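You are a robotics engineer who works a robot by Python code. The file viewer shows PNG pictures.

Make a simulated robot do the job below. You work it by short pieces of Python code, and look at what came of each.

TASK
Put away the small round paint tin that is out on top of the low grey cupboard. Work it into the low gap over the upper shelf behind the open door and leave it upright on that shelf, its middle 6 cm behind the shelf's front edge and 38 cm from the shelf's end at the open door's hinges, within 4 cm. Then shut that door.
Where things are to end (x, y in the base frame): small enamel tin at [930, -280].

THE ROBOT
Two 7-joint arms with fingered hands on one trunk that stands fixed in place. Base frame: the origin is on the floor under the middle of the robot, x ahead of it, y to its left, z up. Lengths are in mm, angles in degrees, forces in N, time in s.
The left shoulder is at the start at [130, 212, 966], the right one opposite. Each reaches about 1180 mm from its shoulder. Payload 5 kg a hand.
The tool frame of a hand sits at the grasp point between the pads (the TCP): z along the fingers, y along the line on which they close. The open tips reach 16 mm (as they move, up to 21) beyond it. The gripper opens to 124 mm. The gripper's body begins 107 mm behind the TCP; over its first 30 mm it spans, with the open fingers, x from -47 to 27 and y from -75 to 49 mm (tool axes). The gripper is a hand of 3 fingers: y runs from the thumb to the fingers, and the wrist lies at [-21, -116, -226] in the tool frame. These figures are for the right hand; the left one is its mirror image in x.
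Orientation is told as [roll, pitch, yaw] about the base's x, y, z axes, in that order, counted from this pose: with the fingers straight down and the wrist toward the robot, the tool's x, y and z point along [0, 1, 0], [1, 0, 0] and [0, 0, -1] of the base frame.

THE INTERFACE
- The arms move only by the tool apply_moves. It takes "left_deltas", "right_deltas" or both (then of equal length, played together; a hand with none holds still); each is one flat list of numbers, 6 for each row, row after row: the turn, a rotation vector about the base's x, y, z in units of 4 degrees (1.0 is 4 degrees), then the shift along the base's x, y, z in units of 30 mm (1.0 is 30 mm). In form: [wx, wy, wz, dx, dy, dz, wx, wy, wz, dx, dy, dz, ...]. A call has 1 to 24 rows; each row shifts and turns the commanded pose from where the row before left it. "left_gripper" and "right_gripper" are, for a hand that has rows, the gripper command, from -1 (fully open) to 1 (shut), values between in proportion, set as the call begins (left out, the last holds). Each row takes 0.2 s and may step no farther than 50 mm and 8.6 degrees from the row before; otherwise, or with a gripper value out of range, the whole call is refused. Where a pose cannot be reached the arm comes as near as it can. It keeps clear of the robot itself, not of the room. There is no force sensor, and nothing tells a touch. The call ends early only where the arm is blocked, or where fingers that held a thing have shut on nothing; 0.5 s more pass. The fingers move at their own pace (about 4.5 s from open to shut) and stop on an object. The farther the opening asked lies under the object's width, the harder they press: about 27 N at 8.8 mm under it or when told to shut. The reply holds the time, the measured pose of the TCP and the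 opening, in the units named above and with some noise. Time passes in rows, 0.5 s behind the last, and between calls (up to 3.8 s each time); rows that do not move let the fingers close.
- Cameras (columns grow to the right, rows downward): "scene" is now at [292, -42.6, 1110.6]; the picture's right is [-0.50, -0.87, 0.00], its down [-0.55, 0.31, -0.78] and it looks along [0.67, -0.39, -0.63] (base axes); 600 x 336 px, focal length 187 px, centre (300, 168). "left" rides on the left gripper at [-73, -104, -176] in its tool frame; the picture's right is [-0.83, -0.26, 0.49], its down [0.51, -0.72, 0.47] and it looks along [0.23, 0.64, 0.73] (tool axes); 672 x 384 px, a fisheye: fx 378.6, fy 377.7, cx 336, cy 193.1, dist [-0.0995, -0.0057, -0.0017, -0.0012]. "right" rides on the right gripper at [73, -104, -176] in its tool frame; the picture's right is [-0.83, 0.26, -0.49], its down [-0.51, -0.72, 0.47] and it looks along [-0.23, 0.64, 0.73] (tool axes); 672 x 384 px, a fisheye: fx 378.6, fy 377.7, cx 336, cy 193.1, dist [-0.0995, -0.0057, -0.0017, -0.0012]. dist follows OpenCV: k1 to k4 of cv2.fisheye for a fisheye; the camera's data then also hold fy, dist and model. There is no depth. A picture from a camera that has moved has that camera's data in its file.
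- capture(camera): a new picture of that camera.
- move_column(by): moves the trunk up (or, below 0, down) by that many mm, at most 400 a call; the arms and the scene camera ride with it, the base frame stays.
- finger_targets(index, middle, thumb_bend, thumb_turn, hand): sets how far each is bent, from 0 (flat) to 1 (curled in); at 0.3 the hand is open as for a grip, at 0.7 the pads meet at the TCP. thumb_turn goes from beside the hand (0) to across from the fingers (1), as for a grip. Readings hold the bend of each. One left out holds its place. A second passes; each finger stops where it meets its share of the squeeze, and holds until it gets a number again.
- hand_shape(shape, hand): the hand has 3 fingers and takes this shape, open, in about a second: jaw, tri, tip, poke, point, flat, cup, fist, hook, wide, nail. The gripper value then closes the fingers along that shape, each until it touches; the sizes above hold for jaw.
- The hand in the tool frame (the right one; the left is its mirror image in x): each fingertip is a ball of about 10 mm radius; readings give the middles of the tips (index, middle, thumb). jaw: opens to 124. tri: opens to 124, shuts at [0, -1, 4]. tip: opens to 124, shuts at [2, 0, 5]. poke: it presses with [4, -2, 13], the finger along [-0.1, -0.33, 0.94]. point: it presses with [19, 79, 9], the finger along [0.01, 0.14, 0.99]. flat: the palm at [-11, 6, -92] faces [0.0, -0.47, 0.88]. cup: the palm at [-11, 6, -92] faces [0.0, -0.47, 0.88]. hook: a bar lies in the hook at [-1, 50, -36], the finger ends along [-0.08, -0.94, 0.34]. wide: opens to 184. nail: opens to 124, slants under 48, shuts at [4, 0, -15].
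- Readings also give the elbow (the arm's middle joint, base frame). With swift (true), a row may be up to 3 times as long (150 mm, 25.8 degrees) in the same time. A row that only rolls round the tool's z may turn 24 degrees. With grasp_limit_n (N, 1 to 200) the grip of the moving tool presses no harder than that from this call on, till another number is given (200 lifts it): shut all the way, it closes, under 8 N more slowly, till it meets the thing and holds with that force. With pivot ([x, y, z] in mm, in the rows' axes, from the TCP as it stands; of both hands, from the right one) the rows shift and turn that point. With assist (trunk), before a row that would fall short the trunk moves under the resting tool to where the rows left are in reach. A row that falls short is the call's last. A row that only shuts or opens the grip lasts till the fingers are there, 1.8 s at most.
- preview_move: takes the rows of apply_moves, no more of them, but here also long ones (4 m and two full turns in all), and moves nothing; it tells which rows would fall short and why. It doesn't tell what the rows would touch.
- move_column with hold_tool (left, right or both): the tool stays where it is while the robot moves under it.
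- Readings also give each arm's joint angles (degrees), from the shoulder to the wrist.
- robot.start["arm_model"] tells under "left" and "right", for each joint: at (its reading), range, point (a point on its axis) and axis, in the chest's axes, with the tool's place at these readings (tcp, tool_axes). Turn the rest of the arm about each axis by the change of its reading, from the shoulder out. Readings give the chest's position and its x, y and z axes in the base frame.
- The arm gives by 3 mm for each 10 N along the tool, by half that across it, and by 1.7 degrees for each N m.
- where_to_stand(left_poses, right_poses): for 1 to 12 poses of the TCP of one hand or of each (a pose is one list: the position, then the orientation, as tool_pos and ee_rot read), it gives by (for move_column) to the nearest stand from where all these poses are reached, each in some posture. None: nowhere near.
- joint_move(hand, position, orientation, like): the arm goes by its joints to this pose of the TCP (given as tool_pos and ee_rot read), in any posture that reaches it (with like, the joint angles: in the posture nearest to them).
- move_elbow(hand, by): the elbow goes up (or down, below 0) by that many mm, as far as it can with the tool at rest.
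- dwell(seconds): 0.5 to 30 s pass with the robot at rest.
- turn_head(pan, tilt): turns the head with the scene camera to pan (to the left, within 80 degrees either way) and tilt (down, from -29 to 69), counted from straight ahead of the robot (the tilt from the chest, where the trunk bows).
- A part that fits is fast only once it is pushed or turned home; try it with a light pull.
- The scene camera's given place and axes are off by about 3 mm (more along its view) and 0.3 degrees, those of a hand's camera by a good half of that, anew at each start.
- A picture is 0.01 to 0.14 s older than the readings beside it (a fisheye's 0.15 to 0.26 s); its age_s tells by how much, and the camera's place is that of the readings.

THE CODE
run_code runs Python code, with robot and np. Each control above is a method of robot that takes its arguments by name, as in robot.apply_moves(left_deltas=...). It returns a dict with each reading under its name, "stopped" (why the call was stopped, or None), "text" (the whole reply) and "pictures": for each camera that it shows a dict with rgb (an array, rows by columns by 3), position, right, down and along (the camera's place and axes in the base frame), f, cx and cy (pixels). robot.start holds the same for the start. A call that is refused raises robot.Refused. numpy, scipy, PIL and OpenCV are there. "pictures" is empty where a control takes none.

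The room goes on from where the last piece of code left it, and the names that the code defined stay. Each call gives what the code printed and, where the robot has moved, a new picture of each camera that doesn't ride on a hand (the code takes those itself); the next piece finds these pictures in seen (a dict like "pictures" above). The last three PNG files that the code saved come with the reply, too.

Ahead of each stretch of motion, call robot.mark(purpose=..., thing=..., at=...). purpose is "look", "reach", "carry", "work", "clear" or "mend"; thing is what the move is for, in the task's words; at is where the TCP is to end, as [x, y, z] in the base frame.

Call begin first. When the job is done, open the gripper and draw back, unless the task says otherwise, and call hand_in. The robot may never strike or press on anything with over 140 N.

Request:
begin()

```text
The code runs in /workdir/runs/start0.
t: 0.0
left_tool_pos: [723.1, 16.0, 1026.0]
left_ee_rot: [-0.1, 0.0, 0.0]
left_grip_width: 123.8
left_shape: jaw
left_bend: [0.3, 0.3, 0.3, 0.97]
left_fingertips: [[-8.9, 70.8, 4.3], [16.1, 72.3, 5.0], [-0.2, -71.6, 1.0]]
left_joint angles: [134.4, 27.0, -54.8, 110.7, 65.0, -115.2, 68.4]
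left_elbow: [565.7, 404.4, 1002.7]
right_tool_pos: [539.9, -649.3, 1016.4]
right_ee_rot: [-0.1, -0.1, 0.0]
right_grip_width: 123.5
right_shape: jaw
right_bend: [0.3, 0.3, 0.3, 0.97]
right_fingertips: [[8.4, 71.6, 4.3], [-16.5, 72.3, 5.5], [0.4, -72.2, 1.9]]
right_joint angles: [61.1, 146.7, -38.4, 106.0, -19.6, 40.1, 147.4]
right_elbow: [29.0, -491.5, 1340.4]
trunk travel left (down, up): [-160.0, 403.0]
chest position: [114.6, -0.3, 979.0]
chest axes: [[0.7408, 0.0, -0.6717], [0.0, 1.0, 0.0], [0.6717, 0.0, 0.7408]]
head pan, tilt: [-29.8, 39.0]
at 0 s; pictures: scene
```

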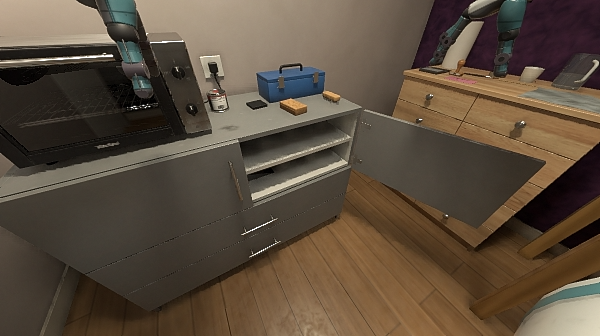

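```python
from PIL import Image
import cv2, json
print(robot.start.keys())
print(robot.start['arm_model'])
pics={}
for c in ['scene','left','right']:
    r=robot.capture(camera=c)
    p=r['pictures'][c]; pics[c]=p
    print(c,{k:v for k,v in p.items() if k!='rgb'})
    im=Image.fromarray(p['rgb']); im=im.resize((im.width*3,im.height*3),Image.LANCZOS); im.save(c+'.png')
print(r['text'])
```

```text
dict_keys(['stopped', 'text', 't', 'left_tool_pos', 'left_ee_rot', 'left_grip_width', 'left_shape', 'left_bend', 'left_fingertips', 'left_joint angles', 'left_elbow', 'right_tool_pos', 'right_ee_rot', 'right_grip_width', 'right_shape', 'right_bend', 'right_fingertips', 'right_joint angles', 'right_elbow', 'trunk travel left (down, up)', 'chest position', 'chest axes', 'head pan, tilt', 'pictures', 'arm_model'])
{'left': {'at': [134.42, 27.01, -54.78, 110.74, 65.01, -115.17, 68.39], 'range': [[-66.0, 170.0], [-23.0, 147.0], [-147.0, 147.0], [2.0, 144.0], [-164.0, 164.0], [-115.0, 115.0], [-172.0, 172.0]], 'point': [[20.0, 127.9, 0.0], [20.0, 211.7, 0.0], [111.3, 276.9, 89.5], [319.4, 402.9, 322.4], [288.9, 289.9, 409.4], [182.3, 37.2, 531.7], [236.3, 37.2, 521.4]], 'axis': [[0.0, -1.0, 0.0], [-0.6999, 0.0, 0.7143], [-0.6363, -0.4542, -0.6235], [0.7589, -0.5138, -0.4002], [0.355, 0.8415, -0.4072], [-0.1744, -0.3683, -0.9132], [-0.9822, -0.0002, 0.1876]], 'slides': [False, False, False, False, False, False, False], 'tcp': [419.5, 15.9, 442.4], 'tool_axes': [[-0.0002, 1.0, -0.0001], [0.741, 0.0002, 0.6715], [0.6715, 0.0001, -0.741]]}, 'right': {'at': [61.15, 146.68, -38.42, 105.98, -19.64, 40.08, 147.36], 'range': [[-66.0, 170.0], [-23.0, 147.0], [-147.0, 147.0], [2.0, 144.0], [-164.0, 164.0], [-115.0, 115.0], [-172.0, 172.0]], 'point': [[20.0, -128.0, 0.0], [20.0, -211.7, 0.0], [-85.0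, -290.6, 57.9], [-305.8, -493.2, 211.6], [-203.9, -566.5, 285.9], [52.0, -671.0, 403.1], [106.1, -671.0, 392.8]], 'axis': [[0.0, -1.0, 0.0], [-0.4826, 0.0, -0.8759], [-0.7318, -0.5494, 0.4032], [-0.0771, 0.6546, 0.752], [0.8524, -0.348, 0.3903], [0.1012, 0.8421, 0.5297], [0.9825, -0.0009, -0.1863]], 'slides': [False, False, False, False, False, False, False], 'tcp': [289.4, -649.9, 314.0], 'tool_axes': [[0.0009, 1.0, -0.0002], [0.7401, -0.0005, 0.6725], [0.6725, -0.0008, -0.7401]]}}
scene {'position': array([ 292. ,  -42.6, 1110.6]), 'right': array([-0.4972, -0.8676,  0.    ]), 'down': array([-0.546 ,  0.3129, -0.7771]), 'along': array([ 0.6743, -0.3864, -0.6293]), 'f': 186.6, 'cx': 300.0, 'cy': 168.0, 'age_s': 0.032}
left {'position': array([ 618.5,  -56.8, 1200.7]), 'right': array([-0.2623, -0.8306, -0.4914]), 'down': array([-0.7215,  0.507 , -0.4717]), 'along': array([ 0.6408,  0.2308, -0.7322]), 'f': 378.6, 'cx': 336.0, 'cy': 193.1, 'fy': 377.7, 'dist': array([-0.0995, -0.0057, -0.0017, -0.0012]), 'model': 'fisheye', 'age_s': 0.237}
right {'position': array([ 435.1, -577. , 1195.1]), 'right': array([ 0.2604, -0.8301,  0.4931]), 'down': array([-0.7213, -0.5067, -0.4721]), 'along': array([ 0.6418, -0.2328, -0.7307]), 'f': 378.6, 'cx': 336.0, 'cy': 193.1, 'fy': 377.7, 'dist': array([-0.0995, -0.0057, -0.0017, -0.0012]), 'model': 'fisheye', 'age_s': 0.207}
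taken
at 0 s; pictures: scene.png
```

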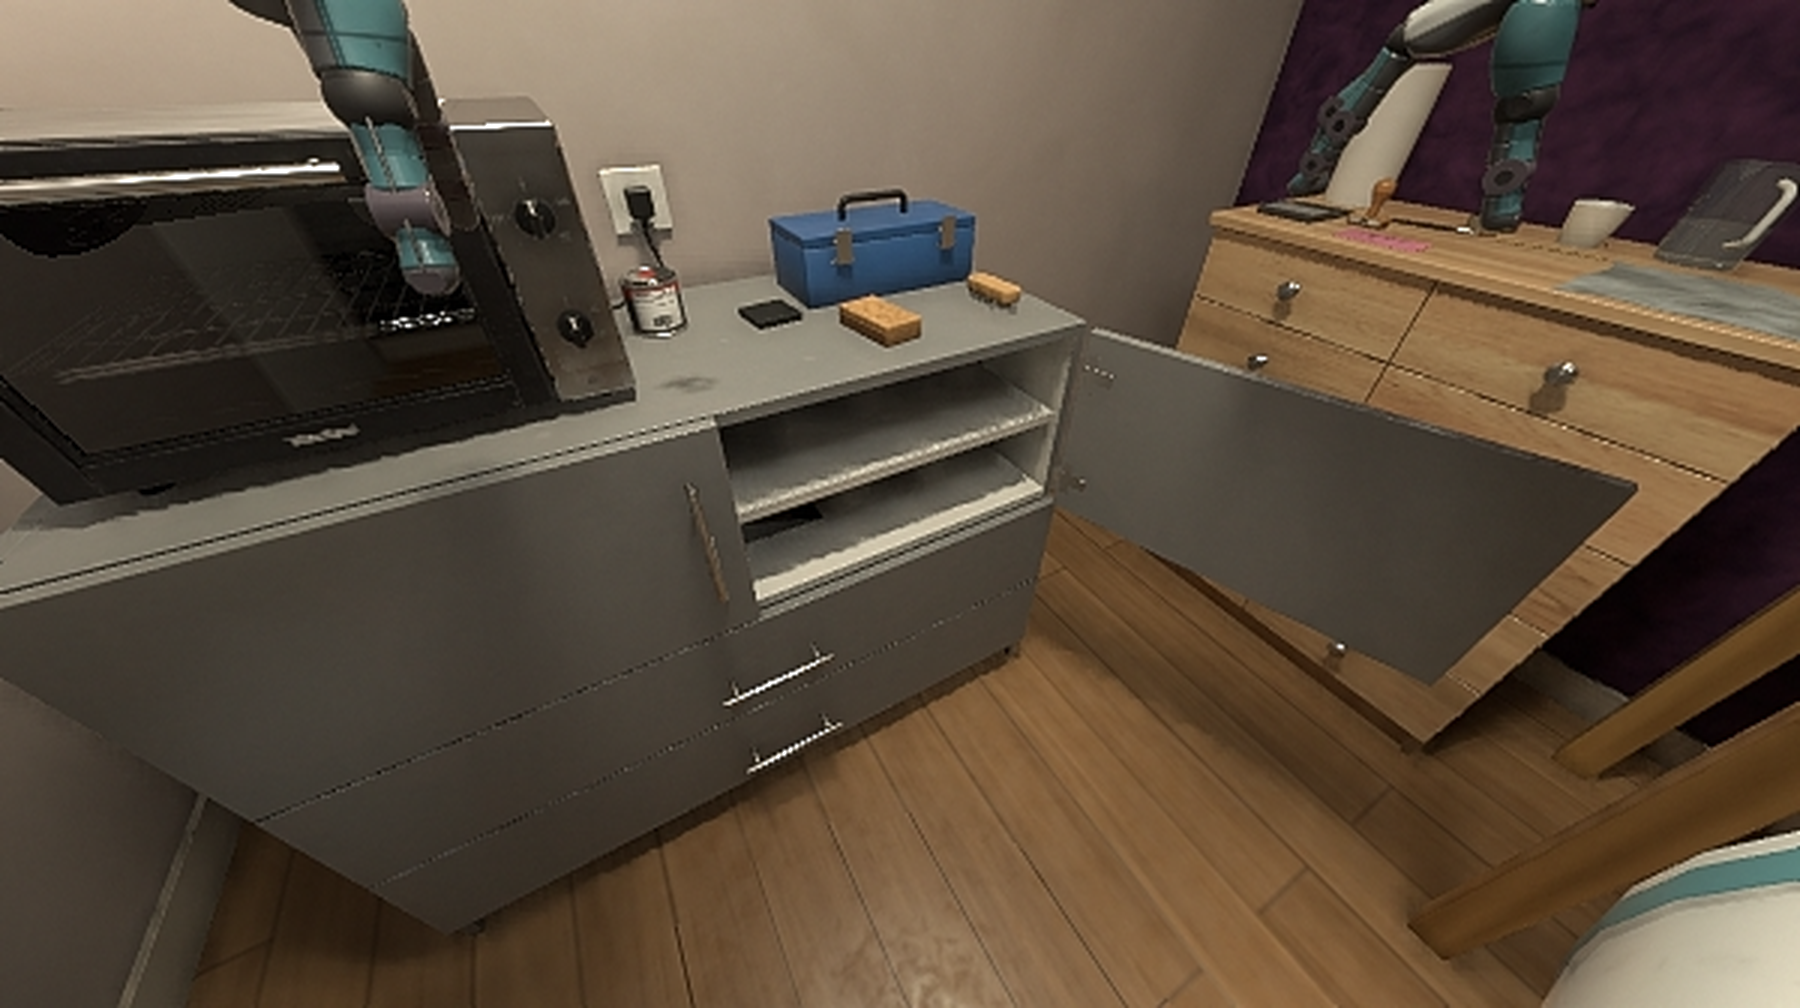

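View /workdir/runs/start0/left.png

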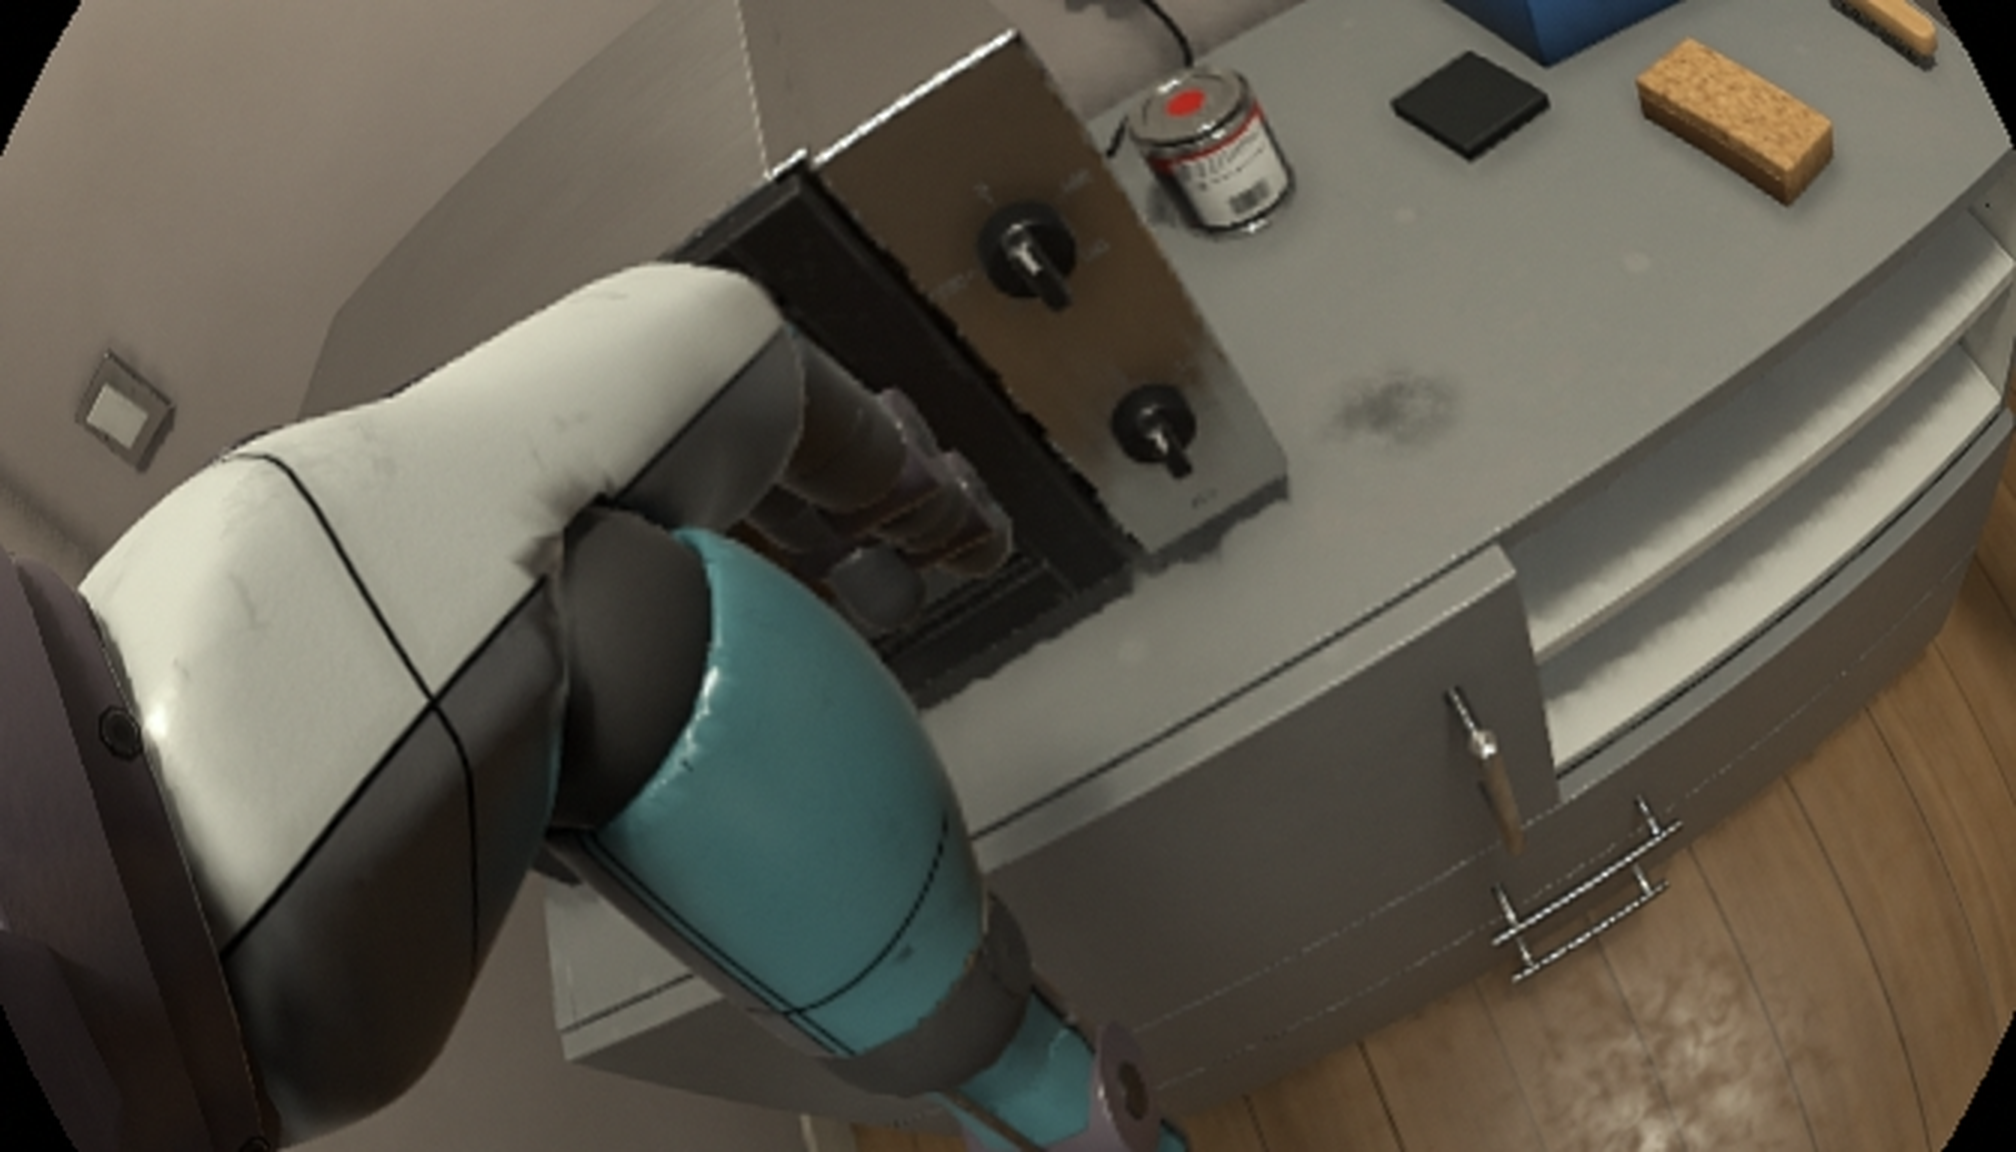

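View /workdir/runs/start0/right.png

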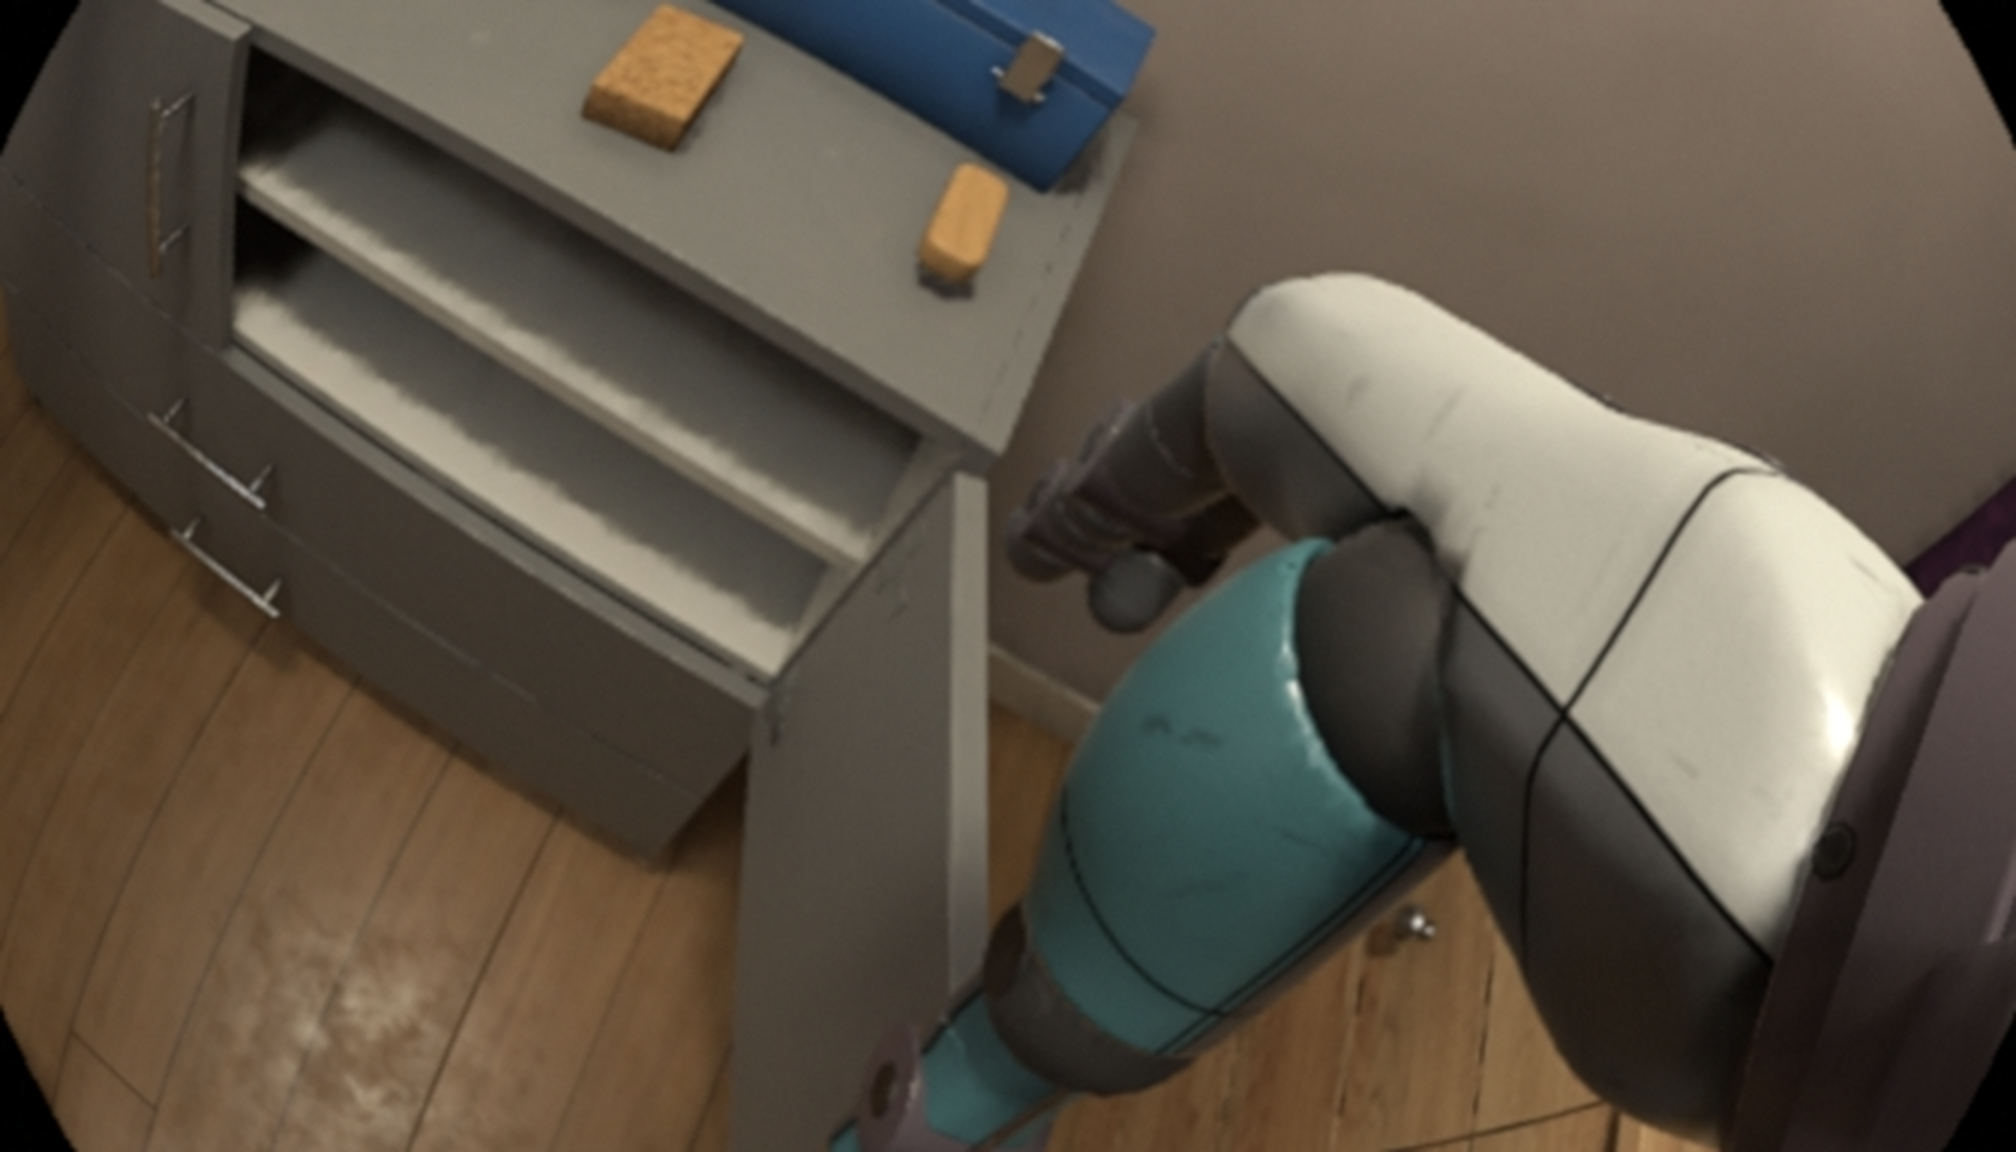

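```python
from scipy.spatial.transform import Rotation as Rot
from scipy.optimize import least_squares
np.set_printoptions(precision=1,suppress=True,linewidth=160)
def cap(c,n=1):
    acc=0
    for i in range(n):
        p=robot.capture(camera=c)['pictures'][c]
        acc=acc+p['rgb'].astype(float)
    p=dict(p); p['rgb']=np.clip(acc/n+0.5,0,255).astype(np.uint8)
    return p
def ray(p,u,v):
    if p.get('model')=='fisheye':
        x=(u-p['cx'])/p['f']; y=(v-p['cy'])/p['fy']
        td=np.hypot(x,y); k=p['dist']; t=td
        for i in range(30):
            f=t*(1+k[0]*t**2+k[1]*t**4+k[2]*t**6+k[3]*t**8)-td
            df=1+3*k[0]*t**2+5*k[1]*t**4+7*k[2]*t**6+9*k[3]*t**8
            t-=f/df
        s=np.sin(t)/max(td,1e-9)
        d=np.array([x*s,y*s,np.cos(t)])
    else:
        d=np.array([(u-p['cx'])/p['f'],(v-p['cy'])/p['f'],1.])
    d=d[0]*np.array(p['right'])+d[1]*np.array(p['down'])+d[2]*np.array(p['along'])
    return np.array(p['position']),d/np.linalg.norm(d)
def proj(p,X):
    X=np.atleast_2d(X)-np.array(p['position'])
    x=X@np.array(p['right']);y=X@np.array(p['down']);z=X@np.array(p['along'])
    if p.get('model')=='fisheye':
        r=np.hypot(x,y);t=np.arctan2(r,z);k=p['dist']
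        td=t*(1+k[0]*t**2+k[1]*t**4+k[2]*t**6+k[3]*t**8)
        return np.stack([p['cx']+p['f']*td*x/r,p['cy']+p['fy']*td*y/r],1)
    return np.stack([p['cx']+p['f']*x/z,p['cy']+p['f']*y/z],1)
def tri(obs):
    A=np.zeros((3,3));b=np.zeros(3);rs=[ray(*o) for o in obs]
    for o,d in rs:
        M=np.eye(3)-np.outer(d,d);A+=M;b+=M@o
    X=np.linalg.solve(A,b)
    return X,np.array([np.linalg.norm(np.cross(X-o,d)) for o,d in rs])
def hit(p,u,v,ax,val):
    o,d=ray(p,u,v);return o+d*(val-o[ax])/d[ax]
from PIL import ImageDraw
def crop(p,box,s,name,lines=None,grid=True,gamma=1.0):
    x0,y0,x1,y1=box
    rgb=p['rgb']
    if gamma!=1: rgb=(255*(rgb/255.)**gamma).astype(np.uint8)
    im=Image.fromarray(rgb).crop(box).resize(((x1-x0)*s,(y1-y0)*s),Image.BICUBIC)
    d=ImageDraw.Draw(im)
    if grid:
        st=10 if s>=6 else 20 if s>=4 else 50
        for x in range((x0//st+1)*st,x1,st):
            X=(x-x0+.5)*s; d.line([(X,0),(X,8)],fill=(255,255,0)); d.text((X+2,8),str(x),fill=(255,255,0))
            for y in range((y0//st+1)*st,y1,st):
                Y=(y-y0+.5)*s; d.ellipse([X-1,Y-1,X+1,Y+1],fill=(0,255,255))
        for y in range((y0//st+1)*st,y1,st):
            Y=(y-y0+.5)*s; d.line([(0,Y),(8,Y)],fill=(255,255,0)); d.text((10,Y-4),str(y),fill=(255,255,0))
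    for L in (lines or []):
        uv=proj(p,L); d.line([((u-x0+.5)*s,(v-y0+.5)*s) for u,v in uv],fill=(0,255,0))
    im.save(name)
P0={c:cap(c,4) for c in ['scene','left','right']}
crop(P0['scene'],(190,50,390,220),8,'a.png')
crop(P0['left'],(350,0,672,290),5,'b.png')
crop(P0['right'],(30,0,390,300),5,'c.png')
```

```text
at 0 s; pictures: a.png, b.png, c.png
```

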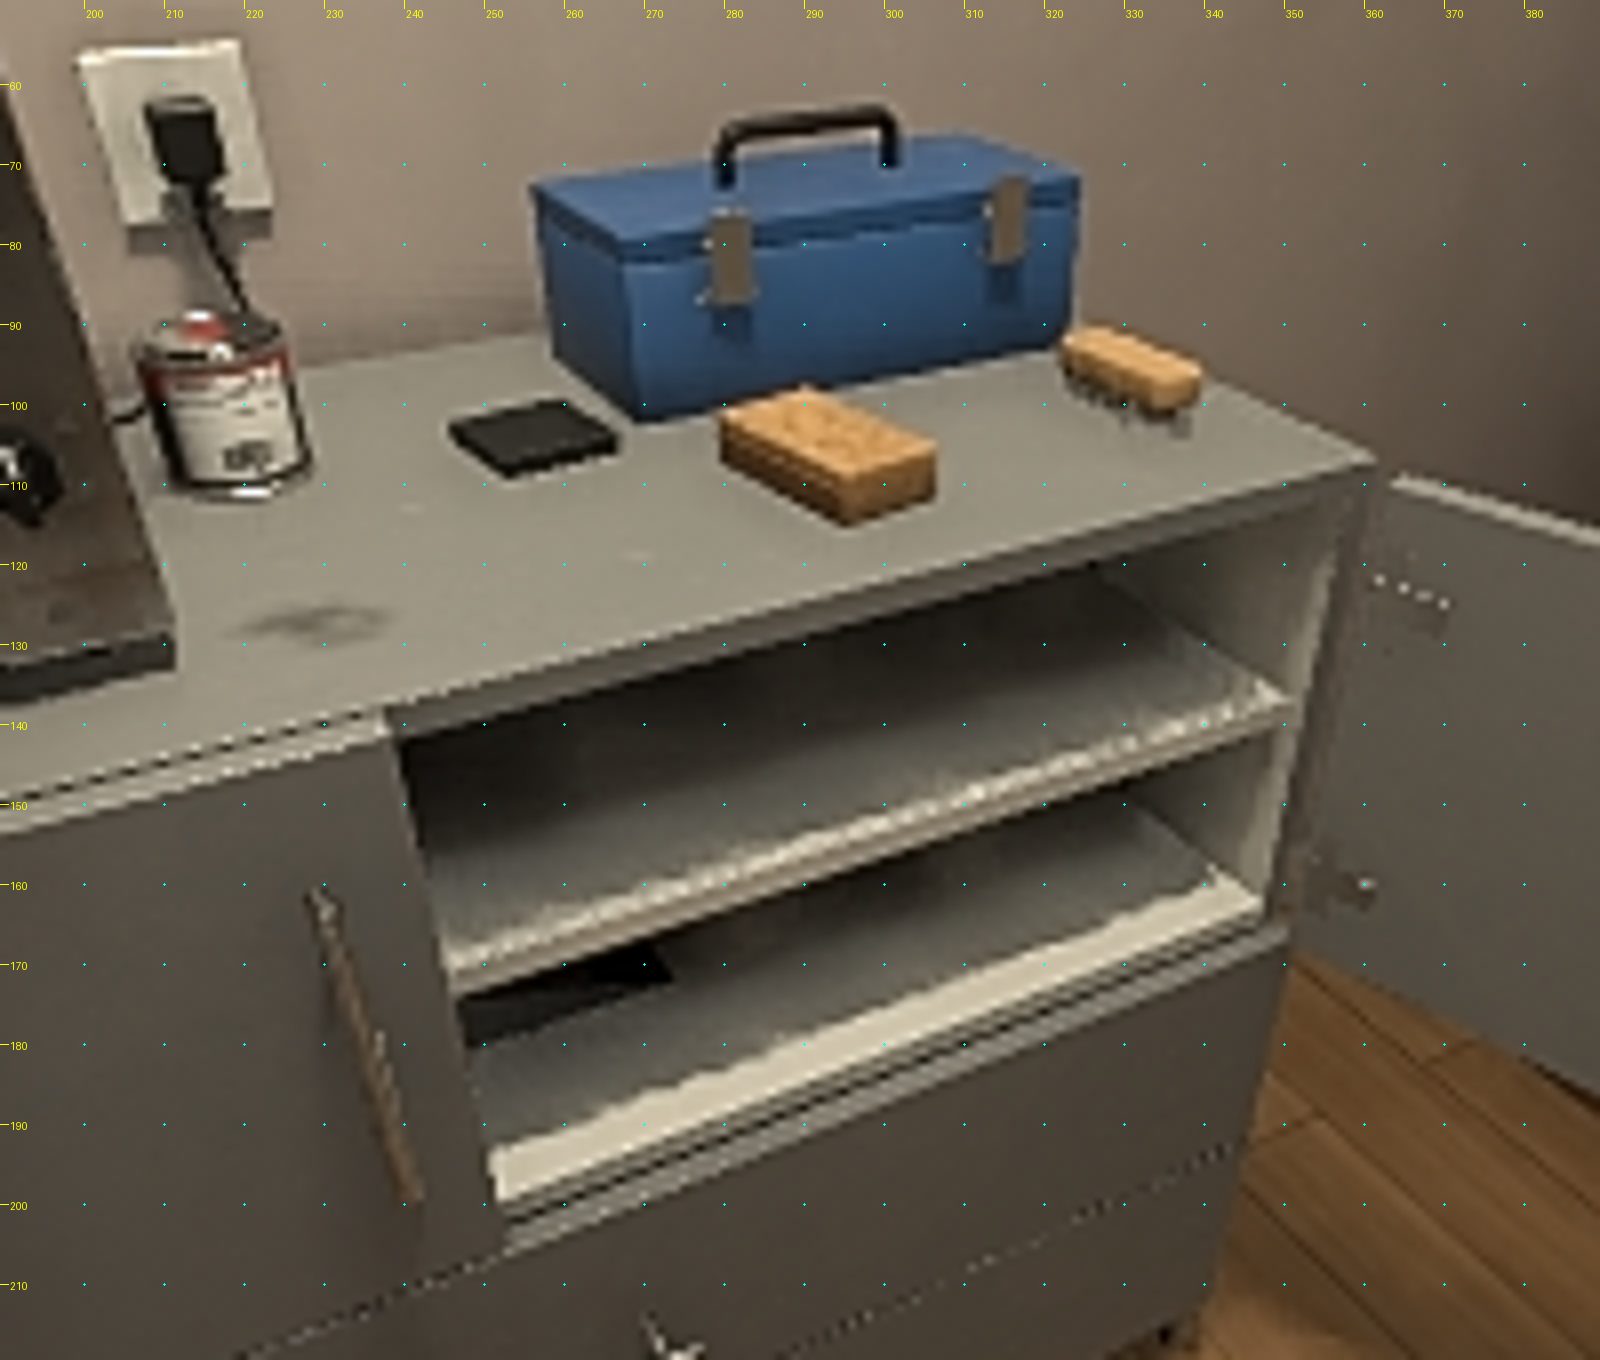

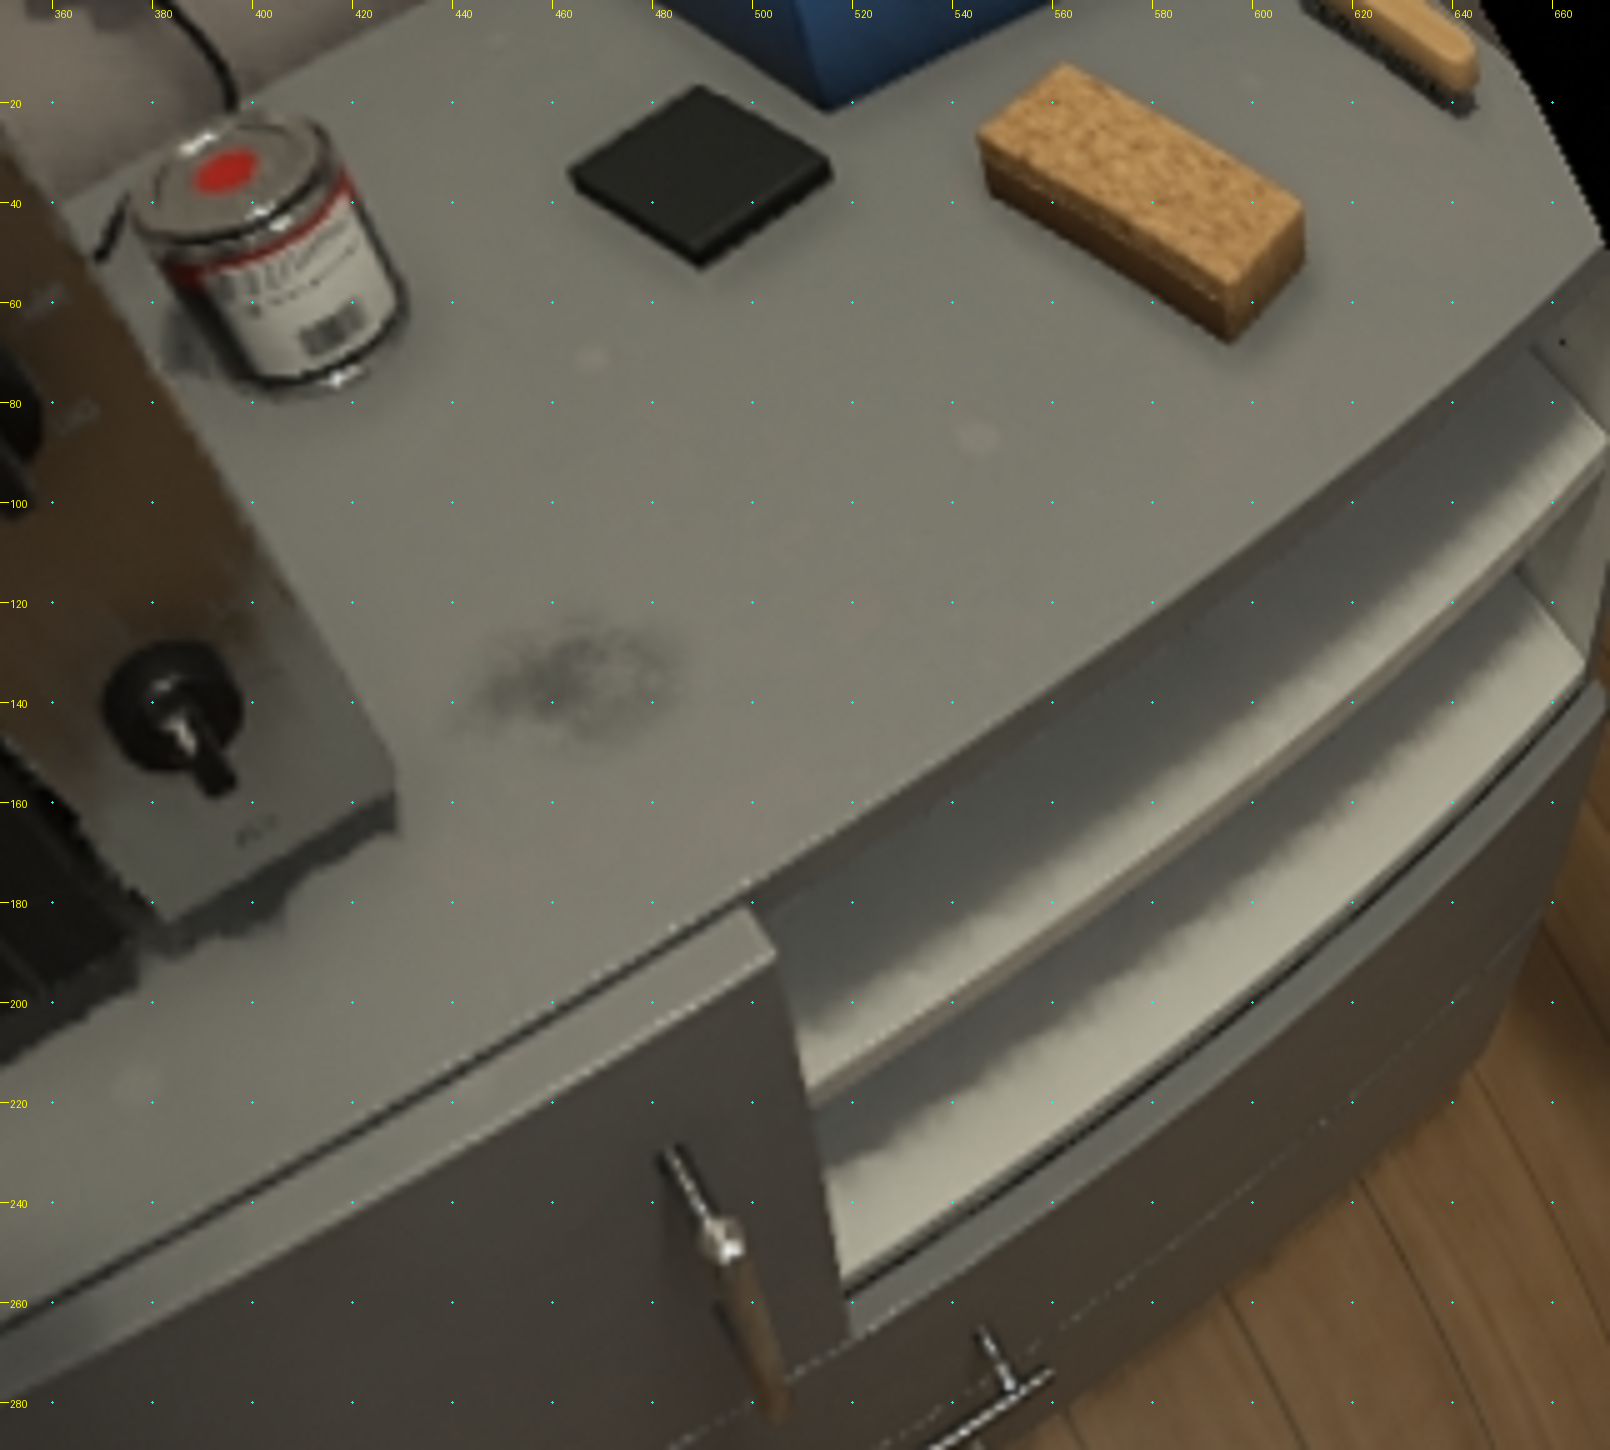

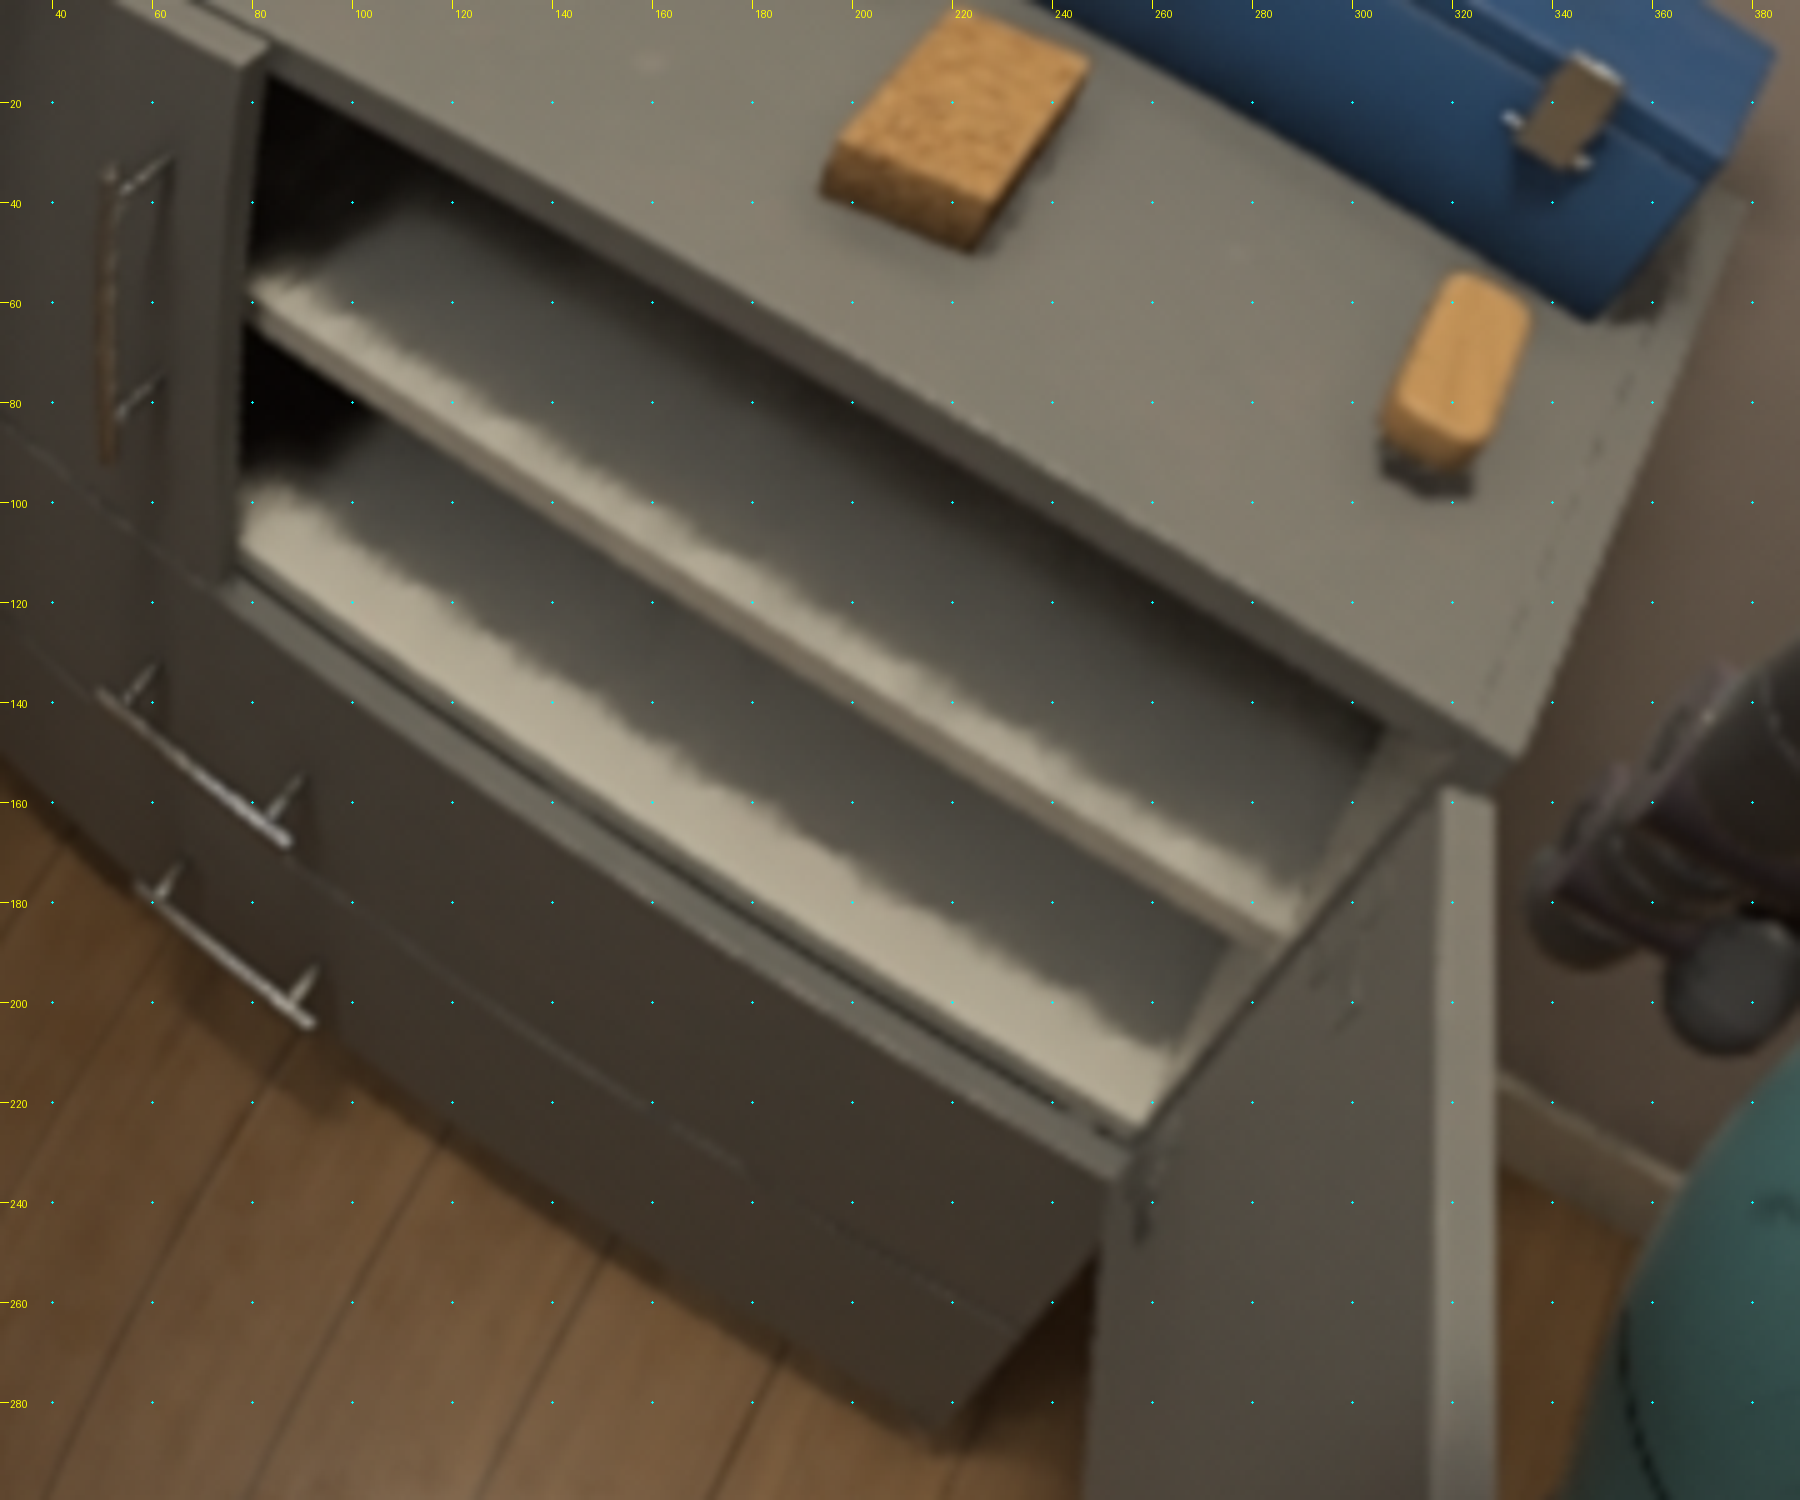

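```python
S,L,R=P0['scene'],P0['left'],P0['right']
def s_(x,y): return (S,190+x/8-.5,50+y/8-.5)
def l_(x,y): return (L,350+x/5-.5,y/5-.5)
def r_(x,y): return (R,30+x/5-.5,y/5-.5)
pts={
'tin top':[s_(203,331),l_(226,172)],
'cork bottom near':[s_(848,526),l_(1229,344),r_(820,194)],
'cork bottom near right':[s_(936,497),l_(1304,264),r_(973,254)],
'cork top far left':[s_(721,414),l_(977,134),r_(952,8)],
'spot':[s_(640,555),l_(978,438),r_(651,62)],
'toolbox corner':[s_(638,423),l_(827,112)],
'black near':[s_(508,478),l_(701,270)],
'ldoor top front corner':[s_(391,735),l_(776,952),r_(243,67)],
'ldoor bottom corner':[s_(505,1250),l_(850,1338),r_(218,592)],
'top right corner':[s_(1377,459),r_(1519,756)],
'shelf right':[s_(1290,703),r_(1290,935)],
'bottom right':[s_(1263,910),r_(1142,1127),l_(1586,665)],
'oven corner':[s_(174,632),l_(396,788)],
'lower knob':[(S,575/3-.5,327/3-.5),l_(174,708)],
'oven top corner':[(S,552/3-.5,123/3-.5),(L,1017/3-.5,36/3-.5)],
'door hinge top inner':[s_(1392,487),r_(1443,786)],
'handle top':[s_(323,905),l_(724,1240),r_(110,166)],
}
for k,v in pts.items(): print(k,*tri(v))
```

```text
tin top [1104.3 -131.   888.7] [2. 2.]
cork bottom near [ 905.6 -375.2  809.1] [2.3 0.2 2.5]
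cork bottom near right [ 916.5 -433.4  808.5] [2.7 1.1 1.7]
cork top far left [1007.4 -356.2  835.8] [2.6 0.5 3.1]
spot [ 928.2 -275.3  807.7] [2.5 0.4 2.5]
toolbox corner [1071.5 -334.2  818.4] [1.1 1.1]
black near [1035.8 -247.2  816.3] [0.6 0.6]
ldoor top front corner [ 831.1 -129.6  802.8] [3.1 1.4 3.2]
ldoor bottom corner [ 831.3 -127.5  491. ] [5.3 3.4 4.1]
top right corner [ 851.4 -674.1  804.5] [1.8 1.8]
shelf right [ 864.8 -657.4  652.4] [0.9 0.9]
bottom right [ 848.9 -656.2  505.9] [3.4 0.8 2.7]
oven corner [915.4 -68.5 828.3] [1.6 1.6]
lower knob [905.5 -33.7 904.8] [1.9 1.9]
oven top corner [ 904.6  -69.5 1066.2] [0.5 0.5]
door hinge top inner [ 823.  -656.7  803.1] [0.7 0.7]
handle top [790.3 -84.5 763.3] [3.1 2.  2.5]
at 0 s; pictures: none, as the robot has not moved
```

```python
def s3(x,y): return (S,x/3-.5,y/3-.5)
print('door free top',hit(*s3(1636,487),2,803),'free bottom',hit(*s3(1431,684),2,491))
print('legs',hit(*s3(1580,770),2,0),hit(*s3(1430,940),2,0))
print('dresser foot',hit(*s3(1415,752),2,0))
print('dresser knob',tri([s3(1258,360),(R,1418/3-.5,922/3-.5)]),tri([s3(1289,290),(R,1418/3-.5,922/3-.5)]))
print('back edge',hit(*l_(300,65),2,808),hit(*l_(70,200),2,808),hit(*r_(1748,205),2,808),hit(*s_(450,345),2,808))
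crop(L,(360,5,450,95),14,'a.png')
crop(S,(195,75,245,125),22,'b.png')
crop(S,(340,0,600,336),5,'c.png',gamma=0.7)
```

```text
door free top [ 312.4 -824.9  803. ] free bottom [ 313.1 -824.8  491. ]
legs [   84.4 -1480.5     0. ] [  94.8 -910.     0. ]
dresser foot [  266.6 -1236.6     0. ]
dresser knob (array([  841.3, -1166.2,   639.8]), array([0.9, 0.9])) (array([ 719. , -958.7,  834.3]), array([18.8, 18.8]))
back edge [1274.5 -210.7  808. ] [1272.5  -97.1  808. ] [1263.8 -671.7  808. ] [1289.2 -292.6  808. ]
at 0 s; pictures: a.png, b.png, c.png
```

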